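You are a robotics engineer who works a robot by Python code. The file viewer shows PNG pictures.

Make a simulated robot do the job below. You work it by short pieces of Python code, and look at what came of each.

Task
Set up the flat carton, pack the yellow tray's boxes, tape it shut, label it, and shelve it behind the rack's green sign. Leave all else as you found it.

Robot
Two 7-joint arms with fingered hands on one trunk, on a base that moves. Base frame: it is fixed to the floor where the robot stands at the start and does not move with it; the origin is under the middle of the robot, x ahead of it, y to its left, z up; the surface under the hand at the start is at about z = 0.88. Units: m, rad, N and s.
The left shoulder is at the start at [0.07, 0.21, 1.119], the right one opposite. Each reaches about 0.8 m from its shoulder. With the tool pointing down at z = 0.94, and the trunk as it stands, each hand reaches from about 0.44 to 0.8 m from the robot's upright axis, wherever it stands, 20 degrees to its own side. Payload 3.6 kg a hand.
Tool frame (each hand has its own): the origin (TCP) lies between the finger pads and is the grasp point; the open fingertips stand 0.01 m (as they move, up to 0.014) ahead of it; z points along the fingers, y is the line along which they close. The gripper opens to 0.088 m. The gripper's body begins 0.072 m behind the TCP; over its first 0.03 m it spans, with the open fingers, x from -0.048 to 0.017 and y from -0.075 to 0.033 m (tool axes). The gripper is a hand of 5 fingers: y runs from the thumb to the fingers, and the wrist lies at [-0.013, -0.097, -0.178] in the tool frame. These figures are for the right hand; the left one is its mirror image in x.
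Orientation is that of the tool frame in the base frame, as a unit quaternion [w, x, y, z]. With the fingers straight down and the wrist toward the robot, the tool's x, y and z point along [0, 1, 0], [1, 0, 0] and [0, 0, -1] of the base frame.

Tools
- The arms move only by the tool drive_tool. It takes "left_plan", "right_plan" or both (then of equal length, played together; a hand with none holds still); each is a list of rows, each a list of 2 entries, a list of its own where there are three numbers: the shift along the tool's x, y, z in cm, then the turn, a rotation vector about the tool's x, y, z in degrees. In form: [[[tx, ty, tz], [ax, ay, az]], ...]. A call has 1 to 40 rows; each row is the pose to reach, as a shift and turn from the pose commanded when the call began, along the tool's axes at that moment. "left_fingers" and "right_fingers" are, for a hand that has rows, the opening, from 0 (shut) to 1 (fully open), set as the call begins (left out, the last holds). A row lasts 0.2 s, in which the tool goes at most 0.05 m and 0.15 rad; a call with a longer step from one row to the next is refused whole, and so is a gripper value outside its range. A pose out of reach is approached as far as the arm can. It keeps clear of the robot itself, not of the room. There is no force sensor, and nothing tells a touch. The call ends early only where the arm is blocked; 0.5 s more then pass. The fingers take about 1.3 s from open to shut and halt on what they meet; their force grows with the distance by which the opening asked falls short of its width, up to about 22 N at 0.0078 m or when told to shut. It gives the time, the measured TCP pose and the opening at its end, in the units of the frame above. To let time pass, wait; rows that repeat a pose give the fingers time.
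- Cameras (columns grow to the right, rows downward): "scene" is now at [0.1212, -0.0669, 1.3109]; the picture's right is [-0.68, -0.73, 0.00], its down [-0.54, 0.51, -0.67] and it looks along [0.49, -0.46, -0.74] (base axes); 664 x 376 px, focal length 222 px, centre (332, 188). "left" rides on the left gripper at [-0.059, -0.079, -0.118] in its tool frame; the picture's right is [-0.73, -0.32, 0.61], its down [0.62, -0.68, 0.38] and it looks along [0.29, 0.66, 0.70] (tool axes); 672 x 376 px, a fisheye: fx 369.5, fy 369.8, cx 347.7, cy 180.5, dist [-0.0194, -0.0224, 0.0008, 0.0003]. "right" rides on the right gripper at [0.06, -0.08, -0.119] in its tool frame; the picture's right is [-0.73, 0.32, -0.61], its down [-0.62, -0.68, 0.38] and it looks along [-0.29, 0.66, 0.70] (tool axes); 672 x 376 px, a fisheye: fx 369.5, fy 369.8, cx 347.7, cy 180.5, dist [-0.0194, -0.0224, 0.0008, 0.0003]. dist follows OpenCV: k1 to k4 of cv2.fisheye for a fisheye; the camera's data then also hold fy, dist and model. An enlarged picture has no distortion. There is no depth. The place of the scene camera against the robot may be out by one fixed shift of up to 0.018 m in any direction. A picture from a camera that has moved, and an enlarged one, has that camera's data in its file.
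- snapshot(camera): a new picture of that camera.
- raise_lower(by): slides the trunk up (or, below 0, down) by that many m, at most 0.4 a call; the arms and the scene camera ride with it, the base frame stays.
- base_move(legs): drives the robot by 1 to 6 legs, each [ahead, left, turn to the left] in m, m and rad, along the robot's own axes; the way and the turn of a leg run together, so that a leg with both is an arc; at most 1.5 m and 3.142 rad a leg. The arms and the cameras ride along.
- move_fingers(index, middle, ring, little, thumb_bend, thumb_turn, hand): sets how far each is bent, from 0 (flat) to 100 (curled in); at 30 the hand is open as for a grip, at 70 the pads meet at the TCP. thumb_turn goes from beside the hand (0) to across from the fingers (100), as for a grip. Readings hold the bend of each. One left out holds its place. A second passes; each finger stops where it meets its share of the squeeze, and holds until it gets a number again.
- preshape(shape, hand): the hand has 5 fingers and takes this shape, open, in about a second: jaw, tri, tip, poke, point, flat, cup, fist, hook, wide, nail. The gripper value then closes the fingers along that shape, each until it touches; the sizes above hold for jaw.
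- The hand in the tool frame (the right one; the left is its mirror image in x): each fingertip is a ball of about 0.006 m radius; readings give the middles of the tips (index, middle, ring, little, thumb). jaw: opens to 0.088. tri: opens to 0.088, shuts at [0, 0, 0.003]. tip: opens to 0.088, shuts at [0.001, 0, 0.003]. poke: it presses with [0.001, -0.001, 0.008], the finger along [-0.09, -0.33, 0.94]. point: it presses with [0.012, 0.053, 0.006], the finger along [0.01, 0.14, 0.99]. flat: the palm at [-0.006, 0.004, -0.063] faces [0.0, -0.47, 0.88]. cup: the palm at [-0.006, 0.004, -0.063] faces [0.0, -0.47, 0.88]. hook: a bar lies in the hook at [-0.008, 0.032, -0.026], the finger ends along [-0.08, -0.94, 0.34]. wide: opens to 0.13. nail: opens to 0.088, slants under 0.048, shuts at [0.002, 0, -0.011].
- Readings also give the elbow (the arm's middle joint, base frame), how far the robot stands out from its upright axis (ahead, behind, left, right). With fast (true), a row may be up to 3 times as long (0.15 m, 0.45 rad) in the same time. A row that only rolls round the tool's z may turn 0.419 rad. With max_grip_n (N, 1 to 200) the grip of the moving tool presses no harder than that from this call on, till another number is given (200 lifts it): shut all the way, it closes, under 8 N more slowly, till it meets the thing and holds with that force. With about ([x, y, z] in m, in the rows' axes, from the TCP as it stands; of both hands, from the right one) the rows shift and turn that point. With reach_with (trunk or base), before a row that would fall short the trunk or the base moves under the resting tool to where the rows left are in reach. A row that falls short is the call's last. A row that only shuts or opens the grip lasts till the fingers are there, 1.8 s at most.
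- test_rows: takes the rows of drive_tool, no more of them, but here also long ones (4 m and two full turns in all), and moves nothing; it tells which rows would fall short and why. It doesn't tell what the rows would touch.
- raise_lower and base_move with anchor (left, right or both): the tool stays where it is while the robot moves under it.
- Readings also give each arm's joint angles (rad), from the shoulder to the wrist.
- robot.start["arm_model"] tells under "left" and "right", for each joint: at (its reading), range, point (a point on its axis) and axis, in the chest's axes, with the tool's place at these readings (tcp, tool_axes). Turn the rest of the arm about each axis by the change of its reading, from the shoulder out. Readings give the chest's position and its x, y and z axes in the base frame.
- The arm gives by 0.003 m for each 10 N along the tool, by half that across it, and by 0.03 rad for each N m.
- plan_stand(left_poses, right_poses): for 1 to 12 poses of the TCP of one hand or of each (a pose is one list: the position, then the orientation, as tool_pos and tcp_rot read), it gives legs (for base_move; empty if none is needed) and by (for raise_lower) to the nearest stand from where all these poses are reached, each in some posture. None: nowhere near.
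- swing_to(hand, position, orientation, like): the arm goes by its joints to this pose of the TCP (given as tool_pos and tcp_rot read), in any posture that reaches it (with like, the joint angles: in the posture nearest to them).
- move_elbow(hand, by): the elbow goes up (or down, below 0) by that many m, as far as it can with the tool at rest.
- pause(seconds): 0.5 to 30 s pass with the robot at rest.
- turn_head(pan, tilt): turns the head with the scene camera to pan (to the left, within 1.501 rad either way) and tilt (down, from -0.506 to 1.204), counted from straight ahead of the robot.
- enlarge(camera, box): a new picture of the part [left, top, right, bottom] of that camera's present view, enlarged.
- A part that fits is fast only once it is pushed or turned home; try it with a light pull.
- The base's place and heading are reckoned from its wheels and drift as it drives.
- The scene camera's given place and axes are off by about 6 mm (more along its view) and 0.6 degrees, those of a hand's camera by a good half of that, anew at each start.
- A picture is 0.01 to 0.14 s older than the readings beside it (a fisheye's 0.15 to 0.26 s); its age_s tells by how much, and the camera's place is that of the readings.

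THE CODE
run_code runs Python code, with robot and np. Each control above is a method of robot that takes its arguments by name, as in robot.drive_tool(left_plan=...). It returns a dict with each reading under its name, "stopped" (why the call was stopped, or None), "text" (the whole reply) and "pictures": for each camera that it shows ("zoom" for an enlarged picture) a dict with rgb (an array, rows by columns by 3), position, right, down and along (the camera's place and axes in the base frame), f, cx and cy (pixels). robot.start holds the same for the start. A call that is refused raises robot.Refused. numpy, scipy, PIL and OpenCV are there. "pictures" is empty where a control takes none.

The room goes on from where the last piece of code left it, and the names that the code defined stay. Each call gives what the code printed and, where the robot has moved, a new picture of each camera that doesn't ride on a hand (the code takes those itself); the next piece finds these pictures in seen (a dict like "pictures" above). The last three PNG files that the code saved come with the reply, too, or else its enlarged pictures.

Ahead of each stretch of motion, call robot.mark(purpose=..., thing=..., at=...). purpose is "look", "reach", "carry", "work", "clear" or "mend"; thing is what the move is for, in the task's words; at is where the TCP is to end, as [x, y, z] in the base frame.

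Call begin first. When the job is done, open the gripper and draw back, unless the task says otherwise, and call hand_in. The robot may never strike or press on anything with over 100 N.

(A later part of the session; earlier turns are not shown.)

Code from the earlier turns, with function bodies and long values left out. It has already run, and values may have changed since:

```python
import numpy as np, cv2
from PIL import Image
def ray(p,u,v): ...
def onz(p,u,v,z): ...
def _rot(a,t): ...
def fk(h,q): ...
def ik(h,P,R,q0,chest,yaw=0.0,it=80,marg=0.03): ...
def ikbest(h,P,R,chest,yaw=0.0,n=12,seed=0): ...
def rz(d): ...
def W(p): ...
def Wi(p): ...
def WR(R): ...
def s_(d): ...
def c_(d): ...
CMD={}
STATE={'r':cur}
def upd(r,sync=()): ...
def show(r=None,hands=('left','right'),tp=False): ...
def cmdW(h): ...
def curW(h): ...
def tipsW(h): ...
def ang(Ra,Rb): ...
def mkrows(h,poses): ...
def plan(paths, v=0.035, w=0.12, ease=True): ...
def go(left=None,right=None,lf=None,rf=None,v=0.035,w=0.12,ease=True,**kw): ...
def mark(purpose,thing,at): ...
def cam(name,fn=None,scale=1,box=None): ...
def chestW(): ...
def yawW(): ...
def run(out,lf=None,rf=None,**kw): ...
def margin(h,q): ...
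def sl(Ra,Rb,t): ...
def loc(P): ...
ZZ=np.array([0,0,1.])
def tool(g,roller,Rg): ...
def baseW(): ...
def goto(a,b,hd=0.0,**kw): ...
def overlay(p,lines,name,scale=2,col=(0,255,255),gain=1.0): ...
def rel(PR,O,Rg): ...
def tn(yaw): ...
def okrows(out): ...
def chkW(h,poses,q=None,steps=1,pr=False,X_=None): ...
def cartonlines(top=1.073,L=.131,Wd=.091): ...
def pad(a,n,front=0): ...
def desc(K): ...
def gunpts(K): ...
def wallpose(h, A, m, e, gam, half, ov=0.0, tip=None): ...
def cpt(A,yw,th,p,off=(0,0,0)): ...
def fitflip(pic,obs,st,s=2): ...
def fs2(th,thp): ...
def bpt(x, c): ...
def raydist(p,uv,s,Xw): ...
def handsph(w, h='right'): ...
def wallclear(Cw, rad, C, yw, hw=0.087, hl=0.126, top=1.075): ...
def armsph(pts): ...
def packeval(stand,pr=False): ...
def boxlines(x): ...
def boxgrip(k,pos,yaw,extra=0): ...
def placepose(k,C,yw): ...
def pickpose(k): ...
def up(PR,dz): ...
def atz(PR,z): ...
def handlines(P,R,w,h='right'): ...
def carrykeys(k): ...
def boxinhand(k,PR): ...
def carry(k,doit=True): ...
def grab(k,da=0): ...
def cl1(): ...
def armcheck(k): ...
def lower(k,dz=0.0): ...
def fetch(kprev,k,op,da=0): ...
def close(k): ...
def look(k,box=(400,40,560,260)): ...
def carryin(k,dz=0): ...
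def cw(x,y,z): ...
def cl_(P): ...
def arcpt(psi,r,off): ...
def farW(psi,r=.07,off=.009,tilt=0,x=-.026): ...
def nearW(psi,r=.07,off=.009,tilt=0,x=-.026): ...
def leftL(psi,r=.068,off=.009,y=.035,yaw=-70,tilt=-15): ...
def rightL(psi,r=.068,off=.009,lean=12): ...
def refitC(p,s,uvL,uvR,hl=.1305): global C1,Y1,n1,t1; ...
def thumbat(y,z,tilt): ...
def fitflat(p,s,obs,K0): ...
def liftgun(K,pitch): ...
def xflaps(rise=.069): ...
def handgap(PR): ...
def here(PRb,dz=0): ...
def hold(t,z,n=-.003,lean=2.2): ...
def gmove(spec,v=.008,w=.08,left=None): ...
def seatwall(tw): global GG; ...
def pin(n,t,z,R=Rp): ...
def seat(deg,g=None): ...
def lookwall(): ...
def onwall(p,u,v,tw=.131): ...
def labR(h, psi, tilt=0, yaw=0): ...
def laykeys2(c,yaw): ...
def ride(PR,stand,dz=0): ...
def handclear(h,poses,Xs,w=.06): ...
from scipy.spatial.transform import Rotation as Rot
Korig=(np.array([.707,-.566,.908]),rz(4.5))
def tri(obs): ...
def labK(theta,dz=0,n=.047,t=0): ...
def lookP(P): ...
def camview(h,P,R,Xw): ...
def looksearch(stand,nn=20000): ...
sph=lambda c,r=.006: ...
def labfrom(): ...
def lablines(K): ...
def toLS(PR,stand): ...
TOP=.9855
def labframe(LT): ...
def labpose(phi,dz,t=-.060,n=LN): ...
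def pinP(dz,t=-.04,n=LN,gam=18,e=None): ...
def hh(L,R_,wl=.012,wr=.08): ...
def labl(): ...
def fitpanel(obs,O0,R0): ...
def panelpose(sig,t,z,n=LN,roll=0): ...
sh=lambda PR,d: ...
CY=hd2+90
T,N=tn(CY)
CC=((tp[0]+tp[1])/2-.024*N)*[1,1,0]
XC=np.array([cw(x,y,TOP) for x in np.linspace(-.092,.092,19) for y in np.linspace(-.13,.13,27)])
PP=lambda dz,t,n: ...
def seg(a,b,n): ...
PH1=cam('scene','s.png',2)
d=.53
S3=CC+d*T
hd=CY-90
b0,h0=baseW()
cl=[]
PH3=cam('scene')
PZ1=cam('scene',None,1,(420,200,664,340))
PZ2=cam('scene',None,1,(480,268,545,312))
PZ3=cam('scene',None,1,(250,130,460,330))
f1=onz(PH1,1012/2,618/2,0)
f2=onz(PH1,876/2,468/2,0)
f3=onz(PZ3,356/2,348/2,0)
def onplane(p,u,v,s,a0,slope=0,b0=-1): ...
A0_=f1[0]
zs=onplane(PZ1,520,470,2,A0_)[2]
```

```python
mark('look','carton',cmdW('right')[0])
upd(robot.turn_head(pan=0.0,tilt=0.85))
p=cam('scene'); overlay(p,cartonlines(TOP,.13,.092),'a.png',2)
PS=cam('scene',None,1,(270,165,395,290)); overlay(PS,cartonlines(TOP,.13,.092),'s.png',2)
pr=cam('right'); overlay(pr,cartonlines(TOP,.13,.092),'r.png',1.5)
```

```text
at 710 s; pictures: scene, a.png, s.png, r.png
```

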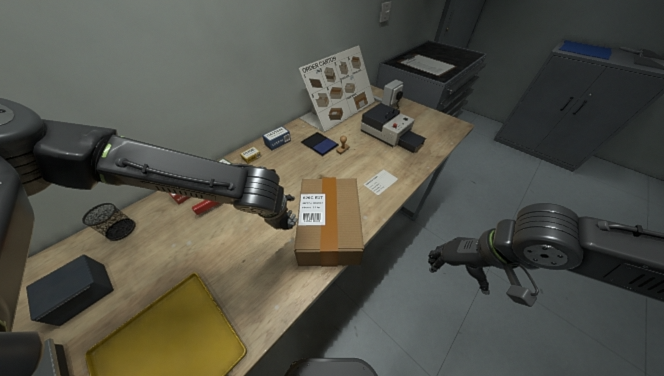

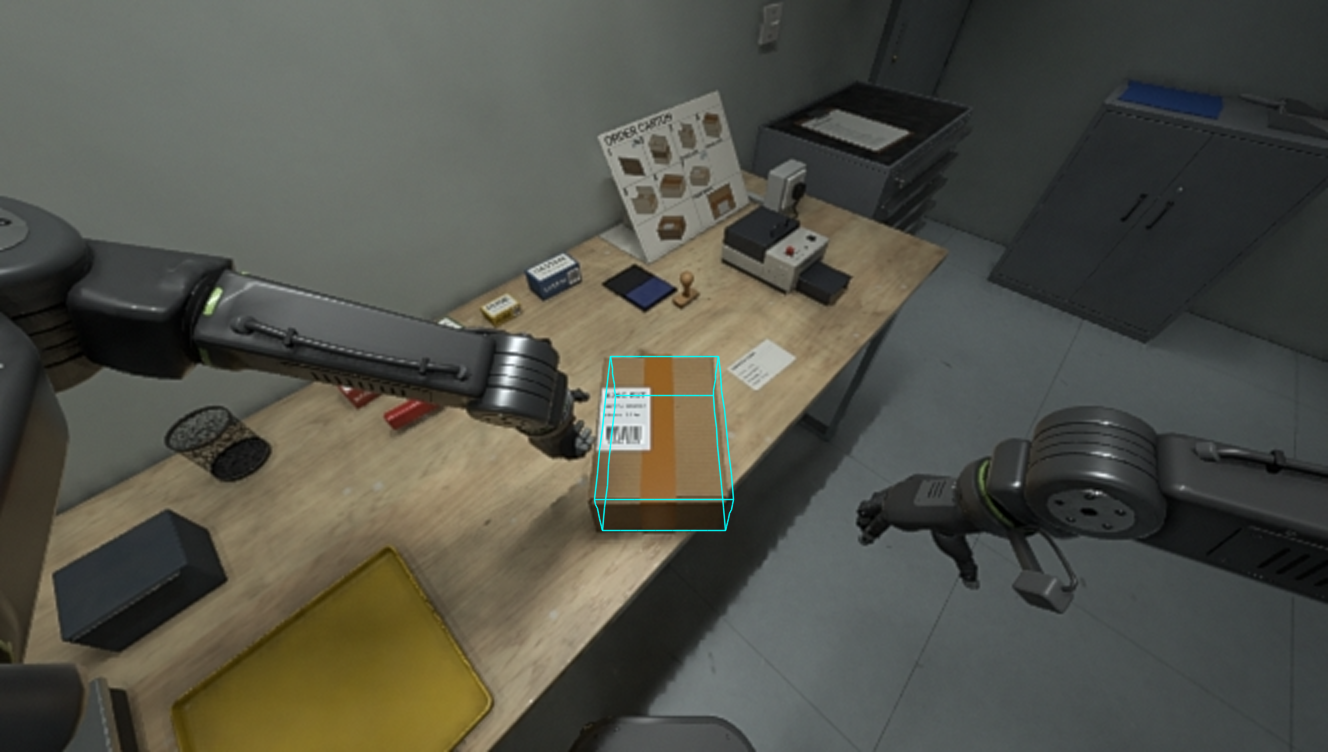

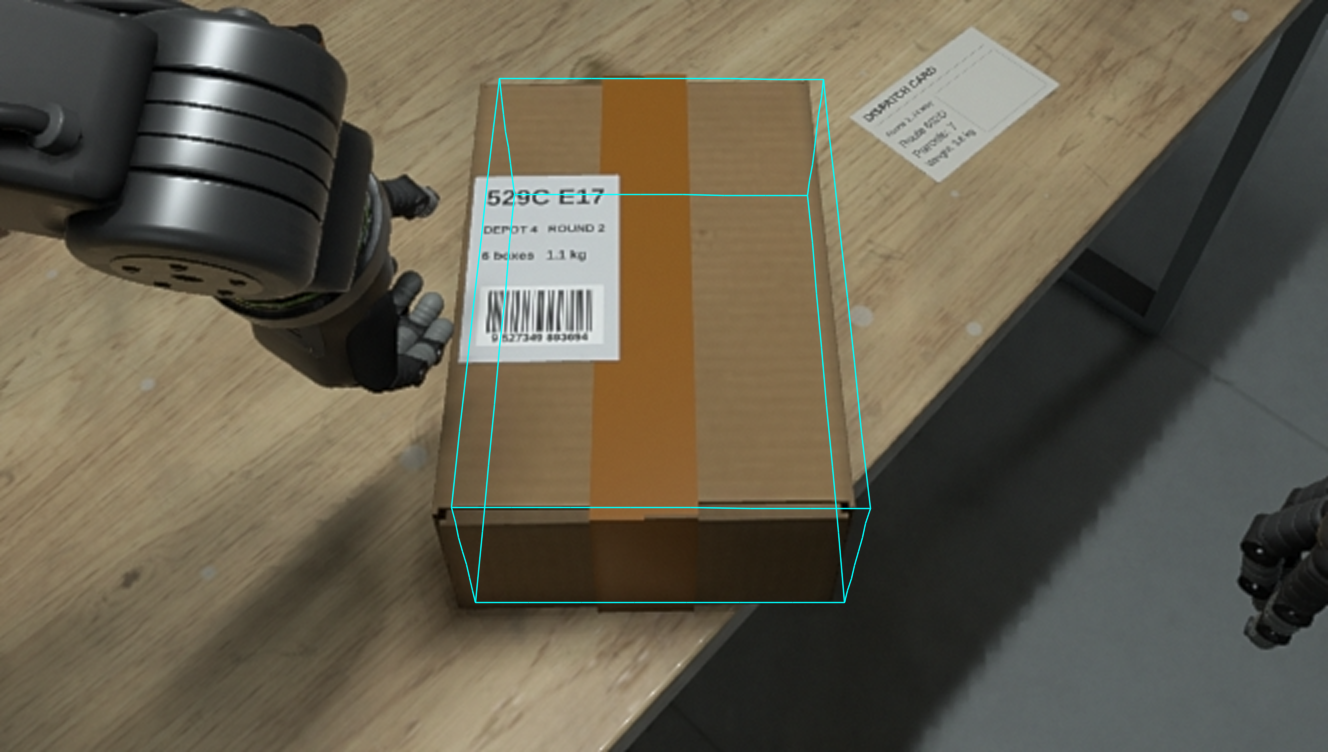

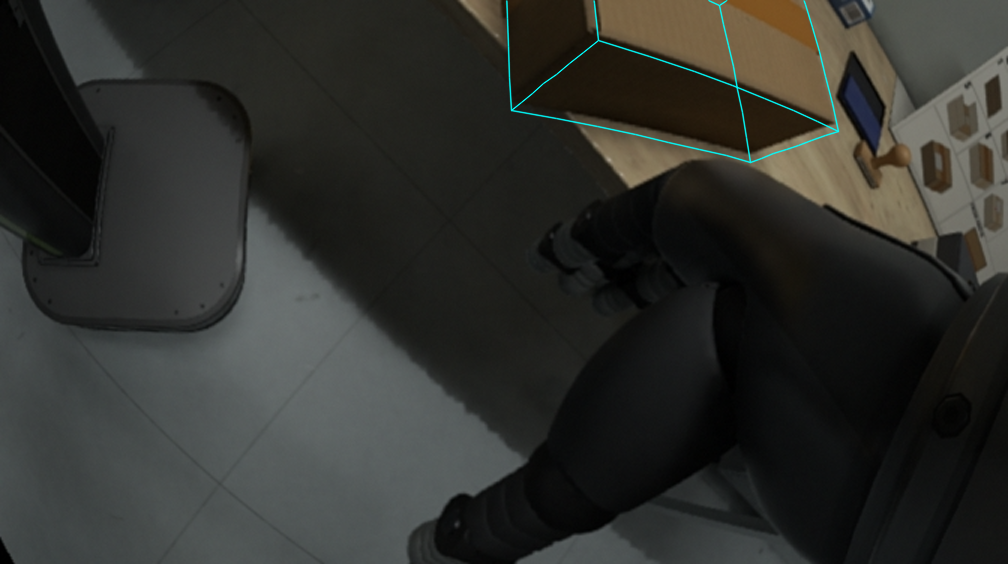

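```python
c=[onz(PS,u/2,v/2,TOP+.001) for u,v in[(603,79),(687,77),(589,519),(698,519)]]
ax=c[0]+c[1]-c[2]-c[3]; CY=np.degrees(np.arctan2(ax[1],ax[0]))+90; T,N=tn(CY); print(CY,loc(sum(c)/4)); CC=sum(c)/4*[1,1,0]; C1=CC.copy(); Y1=CY
print([loc(onz(PS,u/2,v/2,.982)).round(4) for u,v in[(481,83),(809,81),(432,516),(853,512)]])
XC=np.array([cw(x,y,z) for x in np.linspace(-.092,.092,19) for y in np.linspace(-.13,.13,27) for z in(TOP,)]+[cw(x,y,z) for x in(-.092,.092) for y in np.linspace(-.13,.13,27) for z in np.arange(.88,.985,.01)])
BETA=18; GAM=36; OPEN=.85
def gripP(h,ov,A=None,beta=BETA,gam=GAM):
    A=CC+.004*T+.951*ZZ if A is None else A; m=N if h=='right' else -N; e=-T*c_(beta)-ZZ*s_(beta)
    P,R=wallpose(h,A,m,e,gam,.092,ov,tip=np.array([0,0,.003])); return P,R
for h in('left','right'):
    q=np.array(STATE['r'][h+'_joint angles']); print(h,np.degrees(ang(cmdW(h)[1],gripP(h,0)[1])))
    o=ikbest(h,*gripP(h,0),chestW(),yawW(),n=10); print([(round(-x[1],2),x[2].round(1).tolist()) for x in o[:6] if not x[0]])
L0=cmdW('left'); R0_=cmdW('right'); gl=gripP('left',-.03); gr=gripP('right',-.03)
out=plan({'left':[(gl[0]+.04*N+[0,0,.085],sl(L0[1],gl[1],.6)),(gl[0]+.01*N+[0,0,.02],gl[1]),gl],'right':[(gr[0]-.09*N+.03*T+[0,0,.07],sl(R0_[1],gr[1],.6)),(gr[0]-.02*N+[0,0,.015],gr[1]),gr]},[.03,.025,.015],.12)
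print(len(out['left']))
for h in out: print(chkW(h,out[h],X_=XC,steps=2),handclear(h,out[h],XC,.075),min(((P+handsph(.075,h)[0]@R.T)[:,2]-handsph(.075,h)[1]).min() for P,R in out[h]))
print(okrows(out))
```

```text
44.59104620469515 [0.0081 0.0033 0.9865]
[array([ 0.0933, -0.1333,  0.982 ]), array([-0.0934, -0.1341,  0.982 ]), array([0.0931, 0.1286, 0.982 ]), array([-0.0924,  0.1276,  0.982 ])]
left 103.33974509867596
[(np.float64(0.77), [0.8, 0.7, -1.7, 1.2, 0.7, 0.6, 2.2]), (np.float64(0.54), [1.0, 0.7, -2.0, 1.2, 1.0, 0.7, 2.0]), (np.float64(0.31), [1.1, 0.6, -2.3, 1.2, -1.9, -0.8, -1.2]), (np.float64(0.13), [0.4, 0.6, -0.8, 1.2, -0.5, 0.6, 2.9]), (np.float64(0.11), [1.2, 0.5, -2.5, 1.2, -1.8, -0.9, -1.2])]
right 114.70867945323856
[(np.float64(0.54), [1.0, 0.6, -2.0, 1.2, 1.0, 0.7, 2.0]), (np.float64(0.31), [1.1, 0.6, -2.3, 1.2, -1.9, -0.8, -1.2]), (np.float64(0.12), [0.4, 0.6, -0.8, 1.2, -0.5, 0.6, 2.9]), (np.float64(0.1), [1.2, 0.5, -2.5, 1.2, -1.7, -0.9, -1.2])]
20
(-0.2, 0.062, array([ 0.1384,  0.2411, -0.0096,  1.1911, -1.44  ,  1.0157, -2.972 ])) [0.036, 0.04, 0.046, 0.053, 0.061, 0.068, 0.073, 0.077, 0.079, 0.08, 0.08, 0.078, 0.074, 0.068, 0.059, 0.05, 0.043, 0.036, 0.031, 0.028] 0.8935403359850813
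(0.13, 0.064, array([ 0.2286,  0.4252, -0.3699,  1.1393,  2.1151, -0.8226, -0.0043])) [0.152, 0.144, 0.141, 0.139, 0.137, 0.134, 0.129, 0.124, 0.118, 0.112, 0.104, 0.096, 0.087, 0.078, 0.07, 0.062, 0.054, 0.045, 0.033, 0.028] 0.8935403359850813
True
at 712 s; pictures: scene
```

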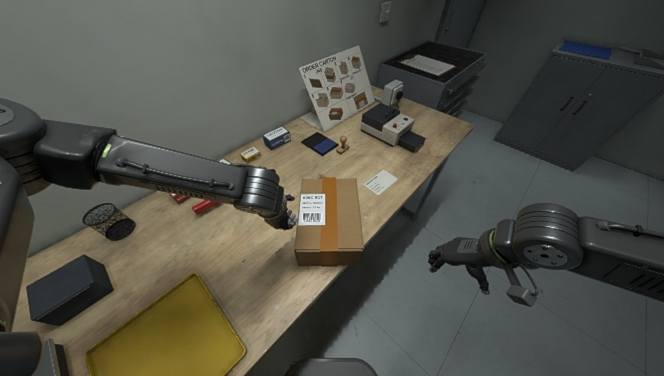

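```python
r=robot.test_rows(left_plan=mkrows('left',out['left']),right_plan=mkrows('right',out['right'])); print(r['text'][:900])
Zr=rz(np.degrees(yawW())); Cl,rl=handsph(.075,'left')
pre=(gl[0]+.03*N+[0,0,.05],gl[1])
for seed in([.23,.43,-.37,1.14,2.1,-.82,0],[.9,.65,-1.9,1.2,-2.2,-.7,-1.1]):
    qt,e,pts=ik('left',*pre,np.array(seed),chestW(),yawW()); print(qt.round(2),e,margin('left',qt).min().round(2),pts[3].round(2))
    qa=np.array(STATE['r']['left_joint angles'])
    for s in np.linspace(0,1,9):
        q=qa*(1-s)+qt*s; p_,R_,pts,_=fk('left',q); PRw=(Zr@p_+chestW(),Zr@R_); print('  ',(loc(PRw[0])).round(2),handclear('left',[PRw],XC,.075),round(np.degrees(ang(PRw[1],gl[1]))))
```

```text
every row is in reach
left fingertips at the last pose, as now bent (base frame): [[0.477, -0.485, 0.95], [0.475, -0.482, 0.936], [0.475, -0.477, 0.923], [0.48, -0.469, 0.91], [0.454, -0.455, 0.956]]
right fingertips at the last pose, as now bent (base frame): [[0.304, -0.673, 0.941], [0.304, -0.672, 0.927], [0.297, -0.67, 0.914], [0.281, -0.677, 0.902], [0.238, -0.605, 0.966]]
[ 0.18  0.58 -0.33  1.34  2.12 -0.8   0.16] 1.800651662832609e-06 0.61 [ 0.4  -0.01  1.1 ]
   [0.1  0.04 1.07] [0.037] 103
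   [0.07 0.04 1.05] [0.024] 128
   [0.04 0.05 1.04] [0.024] 156
   [0.01 0.06 1.04] [0.034] 173
   [0.   0.06 1.04] [0.04] 140
   [0.   0.05 1.04] [0.034] 105
   [0.03 0.04 1.04] [0.034] 70
   [0.08 0.02 1.03] [0.01] 35
   [0.16 0.   1.  ] [0.058] 0
[ 1.07  0.89 -1.99  1.33 -2.3  -0.72 -0.96] 5.818740991704341e-06 0.56 [ 0.52 -0.05  1.24]
   [0.1  0.04 1.07] [0.037] 103
   [ 0.11 -0.03  1.09] [0.045] 92
   [ 0.13 -0.08  1.11] [0.064] 82
   [ 0.14 -0.11  1.13] [0.086] 71
   [ 0.14 -0.11  1.15] [0.101] 59
   [ 0.14 -0.1   1.14] [0.1] 47
   [ 0.14 -0.07  1.12] [0.083] 33
   [ 0.14 -0.04  1.07] [0.057] 17
   [0.16 0.   1.  ] [0.058] 0
at 714 s; pictures: scene
```

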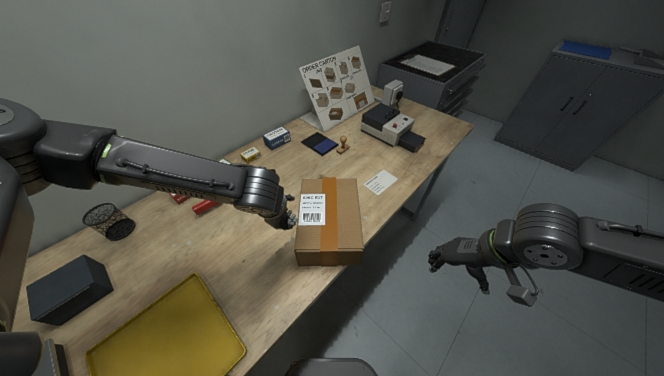

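```python
lk=[]
for s in (.25,.5,.75,1.0):
    q=qa*(1-s)+qt*s; p_,R_,pts,_=fk('left',q); Pw=Zr@p_+chestW(); Pl=L0[0]*(1-s)+pre[0]*s+np.sin(np.pi*s)*(.02*N+.015*ZZ); lk.append((.4*Pw+.6*Pl,Zr@R_ if s<1 else gl[1]))
lk[-1]=pre; lk.append(gripP('left',-.012))
ol=plan({'left':lk},[.03,.03,.03,.03,.018],.12)['left']
gr2=gripP('right',-.012)
orr=plan({'right':[(gr[0]-.09*N+.03*T+[0,0,.07],sl(R0_[1],gr[1],.6)),(gr[0]-.02*N+[0,0,.015],gr[1]),gr2]},[.03,.025,.014],.12)['right']
n=max(len(ol),len(orr)); out={'left':pad(ol,n),'right':pad(orr,n)}; print(len(ol),len(orr))
for h in out: print(chkW(h,out[h],X_=XC,steps=2),min(handclear(h,out[h],XC,.075)))
XG=np.vstack([gunpts((Korig[0]+[.005,.012,0],rz(-2)))[::4]]); print('gun',min(handclear('left',ol,XG,.075)))
assert okrows(out) and min(handclear('left',ol,XC,.075))>.008
mark('reach','carton',gripP('right',0)[0]); run(out,lf=OPEN,rf=OPEN); show()
for h in out: print([(loc(np.array(t))).round(4).tolist() for t in tipsW(h)])
PS=cam('scene',None,1,(240,160,425,295)); overlay(PS,cartonlines(TOP,.13,.092),'s.png',2)
pr=cam('right'); overlay(pr,cartonlines(TOP,.13,.092),'r.png',1.5,gain=1.5)
pl=cam('left'); overlay(pl,cartonlines(TOP,.13,.092),'l.png',1.5,gain=1.5)
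```

```text
24 21
(0.28, 0.046, array([ 0.9353,  0.7111, -1.9214,  1.174 , -2.2594, -0.7241, -1.0385])) 0.01
(0.13, 0.046, array([ 0.2267,  0.4039, -0.3906,  1.1609,  2.096 , -0.7844,  0.0092])) 0.01
gun 0.159
t 721.0 stopped None base [0.0222, -0.1661, -0.857] chest [ 0.0335 -0.167   1.3514]
left W [ 0.4817 -0.453   0.9506] err mm [ 2.4  1.9 -0.4] deg [-0.3  0.2 -0. ] w 0.0748 bend [36.0, 36.0, 36.0, 39.0, 37.0, 98.0] q [1.054, 0.668, -2.162, 1.173, -2.04, -0.833, -1.124] elb [ 0.5  -0.1   1.21]
right W [ 0.3191 -0.6105  0.9513] err mm [0.8 3.  0.3] deg [-0.  -0.1 -0.1] w 0.0779 bend [36.0, 36.0, 36.0, 37.0, 33.0, 98.0] q [0.309, 0.546, -0.682, 1.192, 2.456, -0.639, -0.145] elb [-0.1  -0.53  1.1 ]
[[0.1127, -0.0389, 0.9421], [0.1115, -0.0342, 0.9293], [0.1146, -0.0299, 0.9156], [0.1268, -0.0239, 0.9042], [0.1149, 0.0468, 0.9627]]
[[-0.1054, -0.0365, 0.9428], [-0.1063, -0.0328, 0.9301], [-0.1103, -0.0297, 0.9159], [-0.1227, -0.0244, 0.9042], [-0.1076, 0.0475, 0.9635]]
at 721 s; pictures: scene, s.png, r.png, l.png
```

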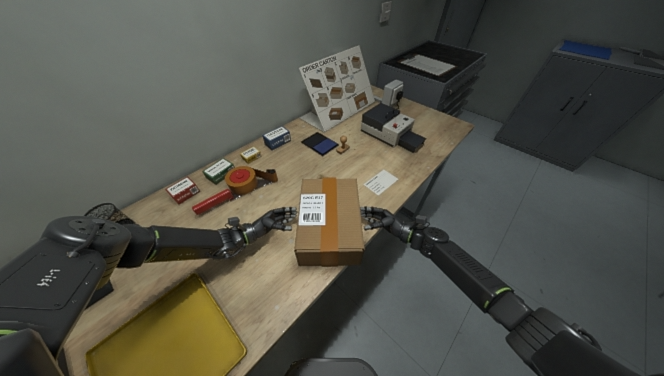

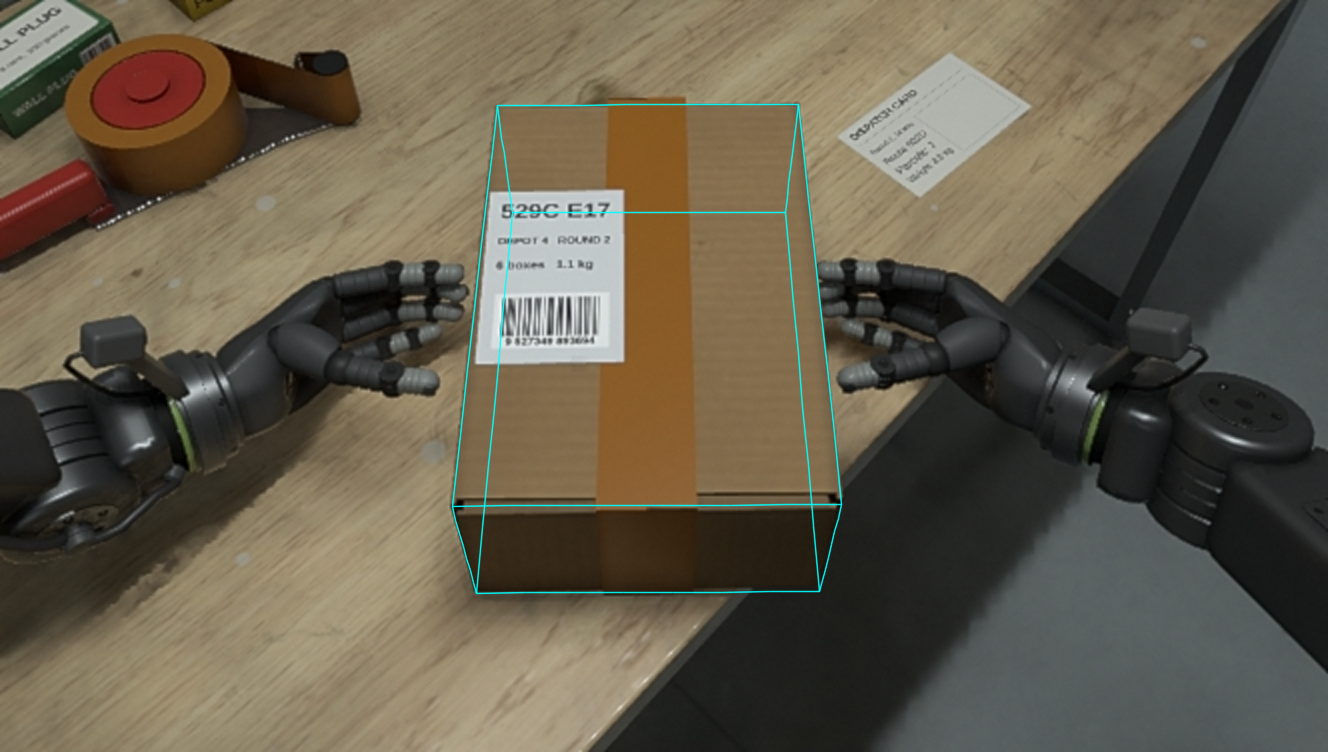

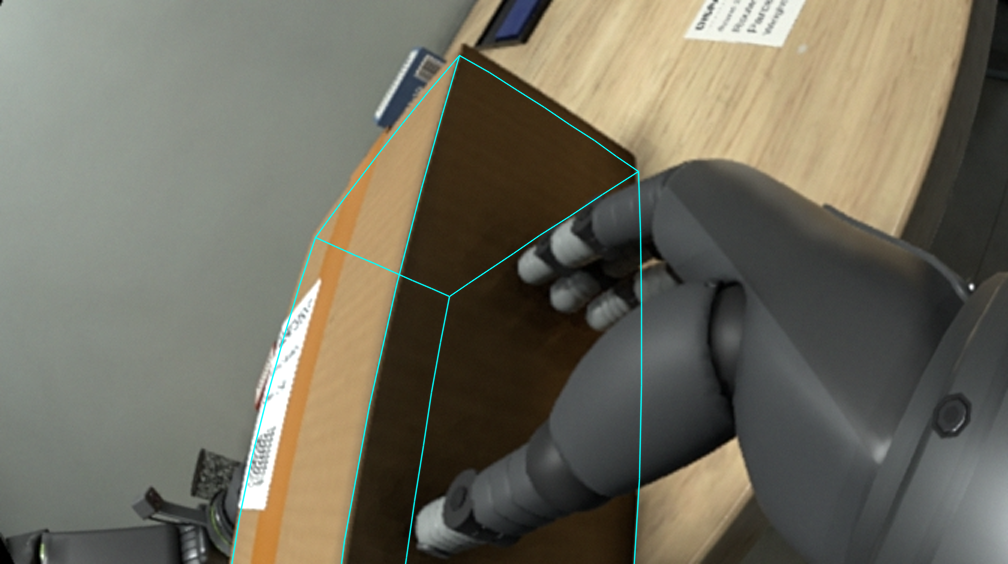

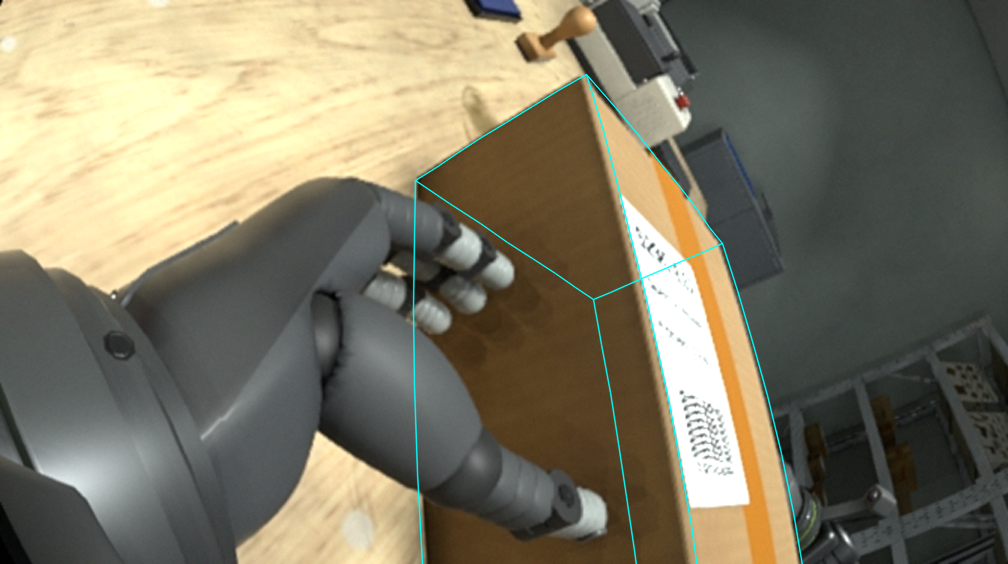

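```python
def squeeze():
    for h in('left','right'):
        P,R=curW(h); Pc,Rc=cmdW(h); e=Rc.T@(P-Pc); dr=np.degrees(Rot.from_matrix(Rc.T@R).as_rotvec())
        print(h,'err tool mm',(e*1000).round(1),'rot',dr.round(1),'bend',STATE['r'][h+'_bend'],'tips',np.round(STATE['r'][h+'_fingertips'],3)[[0,1,2,4]].tolist())
    print('span',np.linalg.norm(curW('left')[0]-curW('right')[0]).round(4),'cmd',np.linalg.norm(cmdW('left')[0]-cmdW('right')[0]).round(4))
OV=.009
mark('work','carton',gripP('right',OV)[0])
go(left=[gripP('left',0),gripP('left',OV)],right=[gripP('right',0),gripP('right',OV)],v=[.007,.003]); squeeze()
for h in('left','right'): print([(loc(np.array(t))).round(4).tolist() for t in tipsW(h)])
PS=cam('scene',None,1,(240,160,425,295)); overlay(PS,cartonlines(TOP,.13,.092),'s.png',2)
PGr=cam('right','r.png',1.5); PGl=cam('left','l.png',1.5)
```

```text
left err tool mm [ -0.1   1.5 -12.3] rot [-1.8  0.1  0.3] bend [36.0, 37.0, 36.0, 39.0, 37.0, 98.0] tips [[-0.005, 0.043, 0.002], [0.009, 0.044, 0.002], [0.023, 0.043, 0.0], [-0.0, -0.045, 0.002]]
right err tool mm [-0.8 -1.1 -7.6] rot [-1.3 -0.3 -0.2] bend [36.0, 37.0, 36.0, 37.0, 34.0, 98.0] tips [[0.005, 0.043, 0.002], [-0.009, 0.044, 0.002], [-0.023, 0.044, -0.001], [-0.0, -0.044, 0.003]]
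span 0.2038 cmd 0.184
[[0.1023, -0.0403, 0.9421], [0.1033, -0.0366, 0.9285], [0.1044, -0.0314, 0.9156], [0.1165, -0.025, 0.9044], [0.1014, 0.0449, 0.9642]]
[[-0.0974, -0.0379, 0.9422], [-0.0977, -0.0336, 0.9287], [-0.1006, -0.0302, 0.9152], [-0.1131, -0.0247, 0.9036], [-0.0962, 0.0471, 0.9636]]
at 723 s; pictures: scene, s.png, r.png, l.png
```

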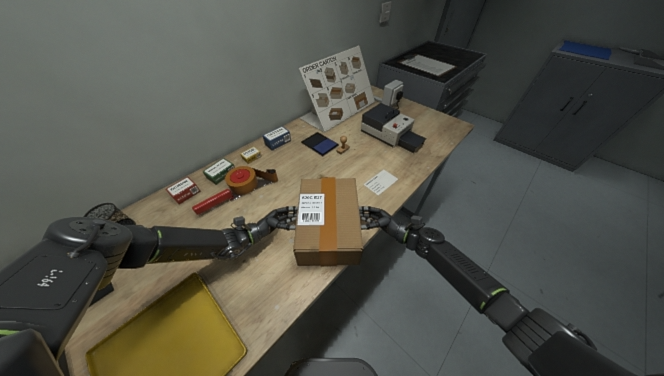

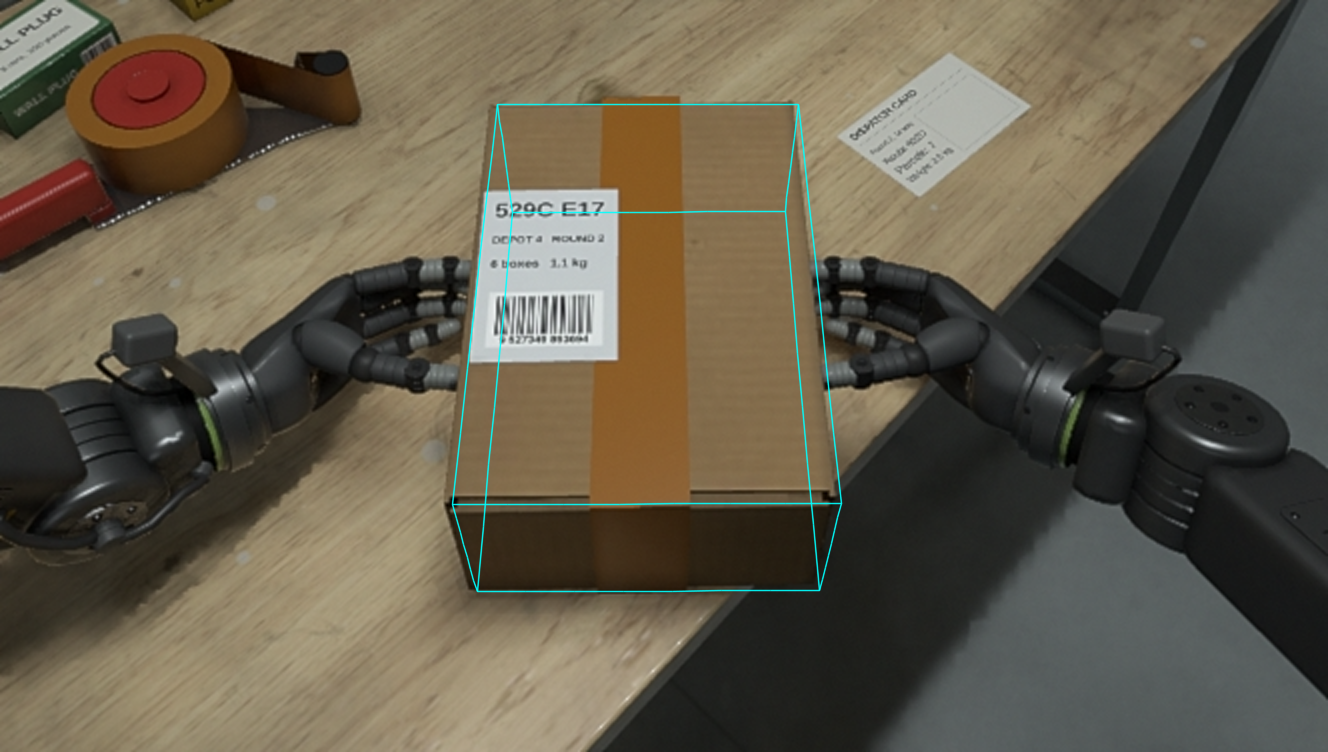

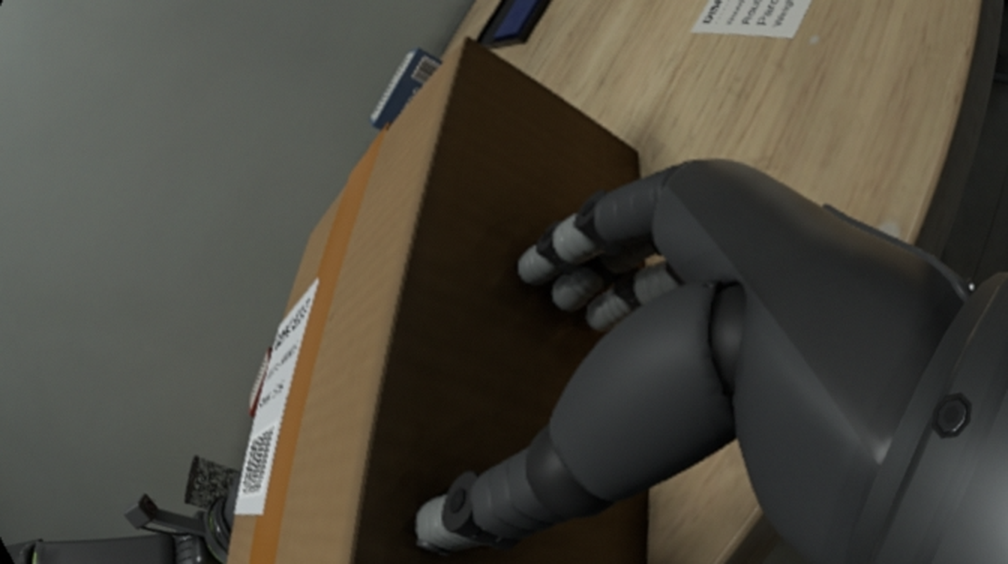

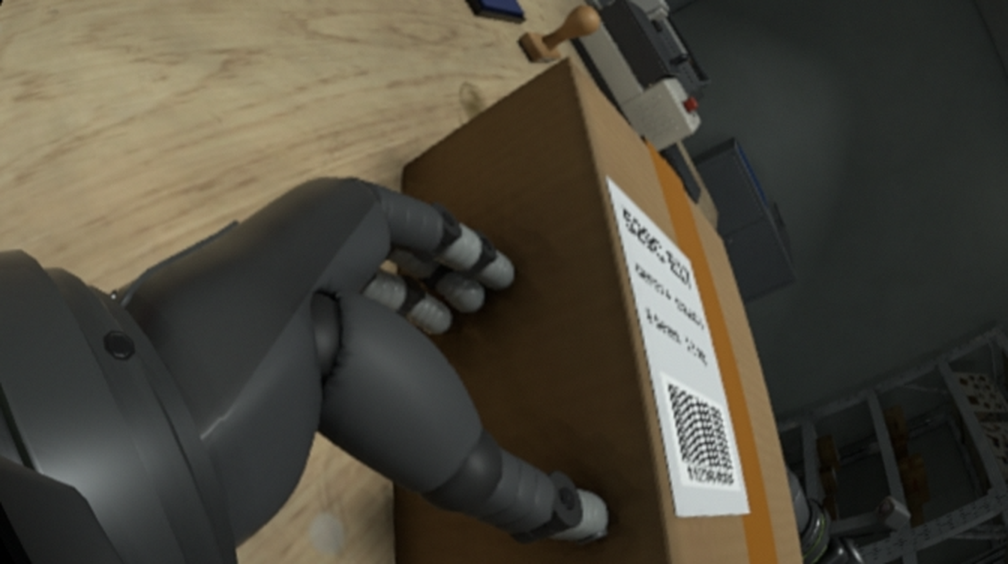

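```python
A1=CC+.004*T+1.011*ZZ
mark('carry','carton',gripP('right',OV,A1)[0])
Am=CC+.004*T+.963*ZZ
go(left=[gripP('left',OV,Am,gam=36.3),gripP('left',OV,A1,gam=36.3)],right=[gripP('right',OV,Am,gam=36.3),gripP('right',OV,A1,gam=36.3)],v=[.005,.012]); squeeze()
PS=cam('scene',None,1,(240,150,425,295)); overlay(PS,[[x+.06*ZZ for x in L] for L in cartonlines(TOP,.13,.092)],'s.png',2)
def slipview():
    r_=cam('right'); l_=cam('left')
    def mix(a,b): 
        a=cv2.cvtColor(a['rgb'],cv2.COLOR_RGB2GRAY).astype(float); b=cv2.cvtColor(b['rgb'],cv2.COLOR_RGB2GRAY).astype(float); a*=110/a.mean(); b*=110/b.mean()
        return np.clip(np.dstack([a,b,b]),0,255).astype(np.uint8)
    Image.fromarray(np.vstack([mix(PGl,l_),mix(PGr,r_)])).resize((1008,1128),Image.BICUBIC).save('slip.png'); return l_,r_
PGl2,PGr2=slipview()
```

```text
left err tool mm [  3.1   0.8 -12.7] rot [-0.8  0.3 -0.1] bend [37.0, 33.0, 36.0, 38.0, 36.0, 100.0] tips [[-0.005, 0.042, 0.004], [0.011, 0.047, 0.003], [0.023, 0.043, 0.0], [0.004, -0.041, 0.003]]
right err tool mm [-2.8  2.4 -6.8] rot [-0.7 -0.5  0.2] bend [36.0, 36.0, 36.0, 37.0, 37.0, 100.0] tips [[0.005, 0.043, 0.002], [-0.011, 0.044, 0.002], [-0.023, 0.044, -0.001], [-0.003, -0.044, 0.002]]
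span 0.2035 cmd 0.184
at 725 s; pictures: scene, s.png, slip.png
```

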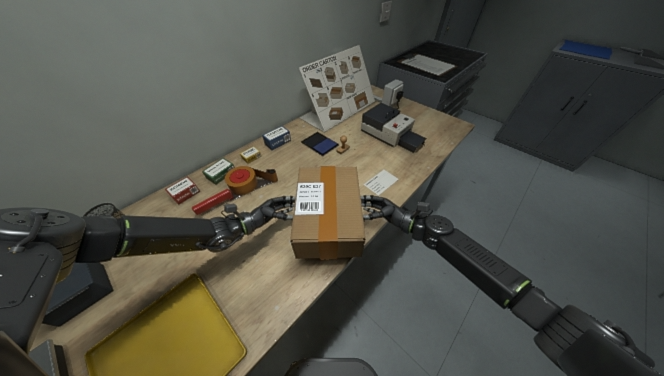

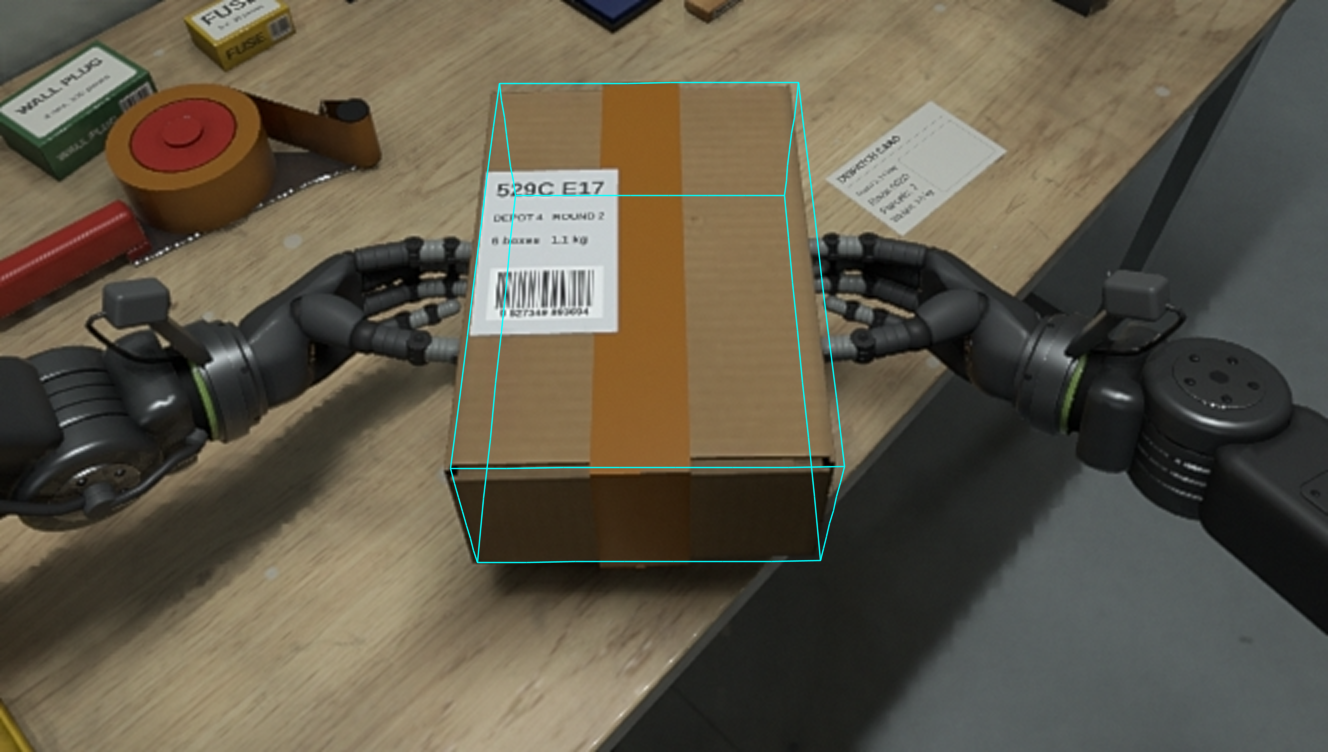

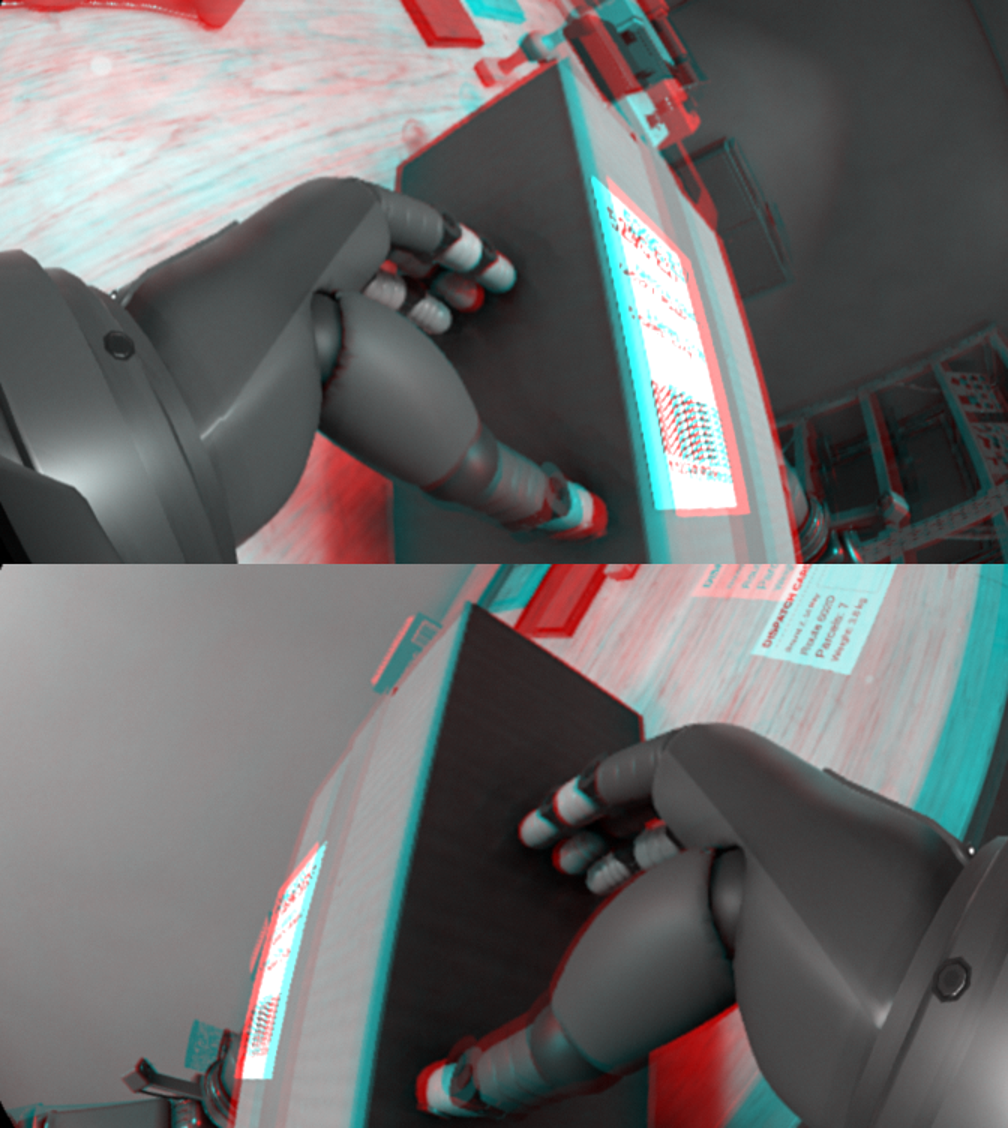

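```python
PGl,PGr=PGl2,PGr2
upd(robot.pause(seconds=2.0)); squeeze(); PGl2,PGr2=slipview()
def arc(target,n=24):
    p,h=baseW(); dh=np.radians(target[2])-h; d=np.array([target[0],target[1],0])-p*[1,1,0]
    l=_rot([0,0,1],-(h+dh/2))@d*((dh/2)/np.sin(dh/2) if abs(dh)>1e-3 else 1); out=[]; x=p*[1,1,0]; hh_=h
    for i in range(n):
        x=x+_rot([0,0,1],hh_+dh/n/2)@l/n; hh_+=dh/n; out.append((x[0],x[1],np.degrees(hh_)))
    return out
Cpts=np.array([CC+a*.093*N+b*.132*T+.935*ZZ for a in(-1,0,1) for b in(-1,0,1)])
body=np.vstack([Cpts]+[curW(h)[0]+handsph(.075,h)[0]@curW(h)[1].T for h in('left','right')]+[[Wi(np.array(STATE['r'][h+'_elbow']))] for h in('left','right')])
def boxd(Pts,lo,hi): return float(np.linalg.norm(np.maximum(np.maximum(np.array(lo)-Pts,Pts-np.array(hi)),0),axis=1).min())
print('machine',[onz(p,u/2,v/2,.88).round(2) for u,v in[(722,258),(788,292),(830,306),(850,285)]])
for st in arc((-.62,-.375,-180))[::2]+[(-.62,-.375,-180)]:
    B=np.array([ride((x,np.eye(3)),st)[0] for x in body])
    print(np.round(st,2),'machine',round(boxd(B,[.33,-1.4,.88],[.8,-1.0,1.02]),2),'stamp',round(boxd(B,[.6,-.95,.88],[.68,-.83,.97]),2),'gun',round(boxd(B,[.69,-.58,.88],[.84,-.25,.94]),2),'rack',round(B[:,0].min()+1.45,2))
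```

```text
left err tool mm [  1.5   1.9 -13.2] rot [-0.9  0.2  0. ] bend [37.0, 33.0, 36.0, 37.0, 37.0, 100.0] tips [[-0.004, 0.042, 0.004], [0.011, 0.047, 0.003], [0.023, 0.043, 0.0], [0.004, -0.041, 0.003]]
right err tool mm [-2.5  0.8 -8.1] rot [-0.6 -0.6  0.3] bend [36.0, 36.0, 36.0, 37.0, 37.0, 100.0] tips [[0.005, 0.043, 0.002], [-0.011, 0.044, 0.002], [-0.023, 0.044, -0.001], [-0.003, -0.044, 0.002]]
span 0.2053 cmd 0.184
machine [array([ 0.69, -1.06,  0.88]), array([ 0.5 , -1.06,  0.88]), array([ 0.4 , -1.09,  0.88]), array([ 0.4 , -1.19,  0.88])]
[  0.03  -0.2  -51.39] machine 0.23 stamp 0.2 gun 0.19 rack 1.28
[  0.01  -0.27 -62.58] machine 0.14 stamp 0.2 gun 0.25 rack 1.19
[ -0.03  -0.33 -73.76] machine 0.1 stamp 0.29 gun 0.34 rack 1.1
[ -0.07  -0.39 -84.94] machine 0.2 stamp 0.36 gun 0.45 rack 1.01
[ -0.13  -0.44 -96.13] machine 0.24 stamp 0.45 gun 0.56 rack 0.92
[  -0.19   -0.47 -107.31] machine 0.34 stamp 0.55 gun 0.7 rack 0.84
[  -0.26   -0.5  -118.49] machine 0.43 stamp 0.68 gun 0.85 rack 0.75
[  -0.33   -0.5  -129.68] machine 0.56 stamp 0.83 gun 1.01 rack 0.63
[  -0.4    -0.5  -140.86] machine 0.72 stamp 0.99 gun 1.16 rack 0.48
[  -0.47   -0.48 -152.04] machine 0.88 stamp 1.15 gun 1.31 rack 0.36
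[  -0.54   -0.45 -163.23] machine 1.04 stamp 1.31 gun 1.45 rack 0.26
[  -0.6    -0.4  -174.41] machine 1.19 stamp 1.45 gun 1.52 rack 0.19
[  -0.62   -0.38 -180.  ] machine 1.26 stamp 1.52 gun 1.52 rack 0.17
at 727 s; pictures: scene, slip.png
```

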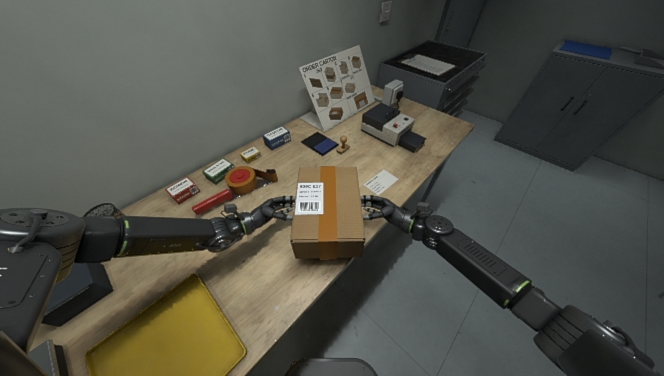

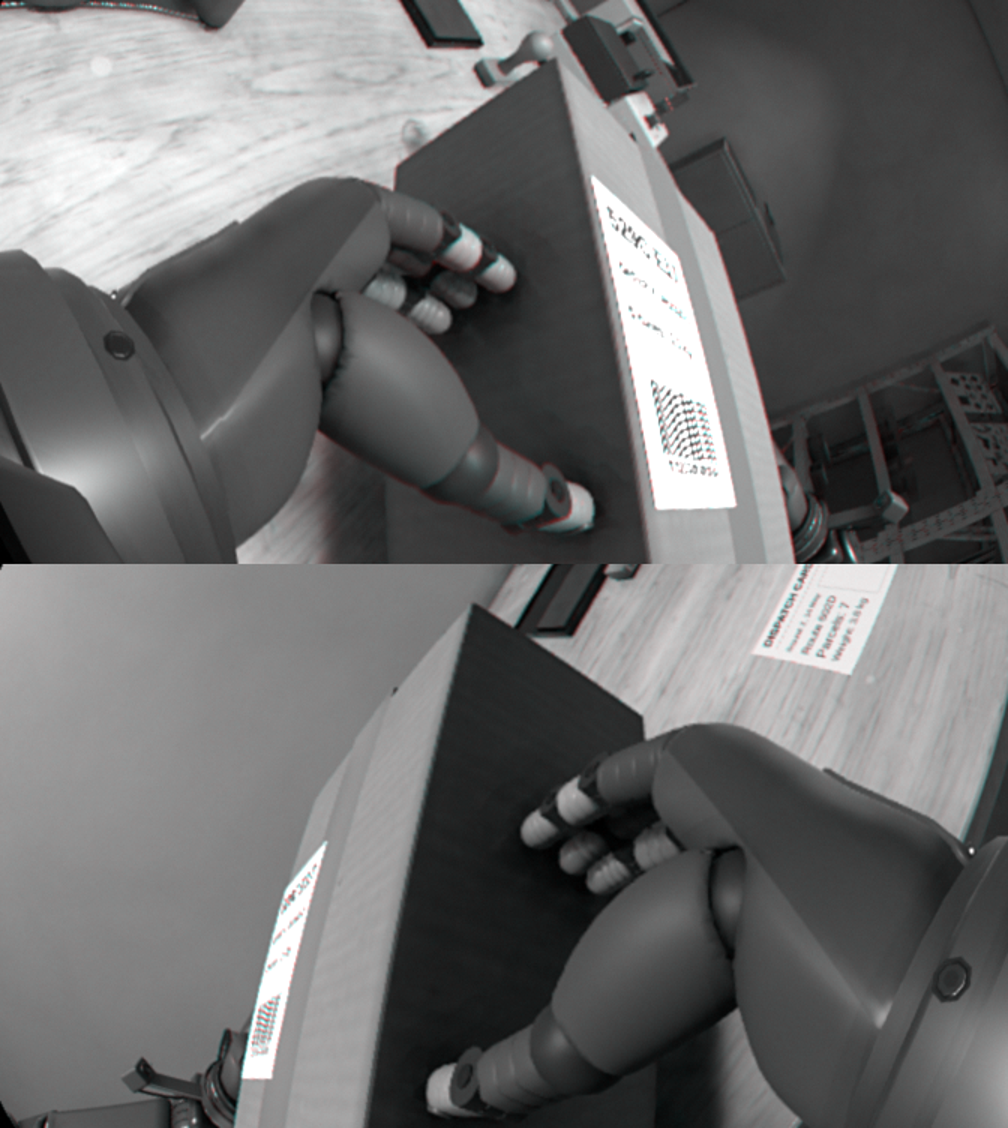

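```python
def keepcmd(fn):
    off={h:rel(cmdW(h),*curW(h)) for h in('left','right')}
    r=fn(); upd(r,('left','right'))
    for h in off:
        P,R=tool(off[h],*curW(h)); CMD[h]=(W(P),WR(R))
    return r
CH={h:rel((CC+.003*N+.935*ZZ,rz(CY-90)),*curW(h)) for h in('left','right')}   # carton's bottom centre in each hand
STAND=(-.62,-.375,-180)
mark('carry','carton',[-1.60,-.47,.75])
st=arc(STAND)[1]; print(st)
keepcmd(lambda:goto(st[0],st[1],np.radians(st[2]))); squeeze()
keepcmd(lambda:robot.raise_lower(by=-.015)); squeeze(); show()
PGl2,PGr2=slipview()
```

```text
(np.float64(0.01839875554531365), np.float64(-0.23577995671705648), np.float64(-56.98539229752818))
left err tool mm [  1.5   1.9 -13.2] rot [-0.9  0.2  0. ] bend [37.0, 33.0, 36.0, 37.0, 37.0, 100.0] tips [[-0.004, 0.042, 0.004], [0.011, 0.047, 0.003], [0.023, 0.043, 0.0], [0.004, -0.041, 0.003]]
right err tool mm [-2.5  0.8 -8.1] rot [-0.6 -0.6  0.3] bend [36.0, 36.0, 36.0, 37.0, 37.0, 100.0] tips [[0.004, 0.043, 0.003], [-0.011, 0.044, 0.002], [-0.023, 0.044, -0.001], [-0.003, -0.044, 0.002]]
span 0.2041 cmd 0.1828
left err tool mm [  1.5   1.9 -13.2] rot [-0.9  0.2  0. ] bend [37.0, 33.0, 36.0, 37.0, 37.0, 100.0] tips [[-0.004, 0.042, 0.004], [0.011, 0.047, 0.003], [0.023, 0.043, 0.0], [0.004, -0.041, 0.003]]
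right err tool mm [-2.5  0.8 -8.1] rot [-0.6 -0.6  0.3] bend [36.0, 36.0, 36.0, 37.0, 37.0, 100.0] tips [[0.004, 0.043, 0.003], [-0.011, 0.044, 0.002], [-0.023, 0.044, -0.001], [-0.003, -0.044, 0.002]]
span 0.2037 cmd 0.1825
t 729.8 stopped None base [0.0043, -0.2363, -1.048] chest [ 0.0188 -0.2416  1.338 ]
left W [ 0.3948 -0.6117  0.9938] err mm [11.8  6.1 -2.1] deg [ 0.3 -0.4  0.7] w 0.0744 bend [37.0, 33.0, 36.0, 37.0, 37.0, 100.0] q [1.166, 0.812, -2.103, 1.468, -1.986, -0.642, -1.237] elb [ 0.51 -0.23  1.23]
right W [ 0.2258 -0.7256  0.9923] err mm [-6.7 -4.5 -2.7] deg [-0.2  0.8 -0.4] w 0.072 bend [36.0, 36.0, 36.0, 37.0, 37.0, 100.0] q [0.33, 0.674, -0.75, 1.459, 2.379, -0.454, 0.077] elb [-0.21 -0.59  1.11]
at 730 s; pictures: scene, slip.png
```

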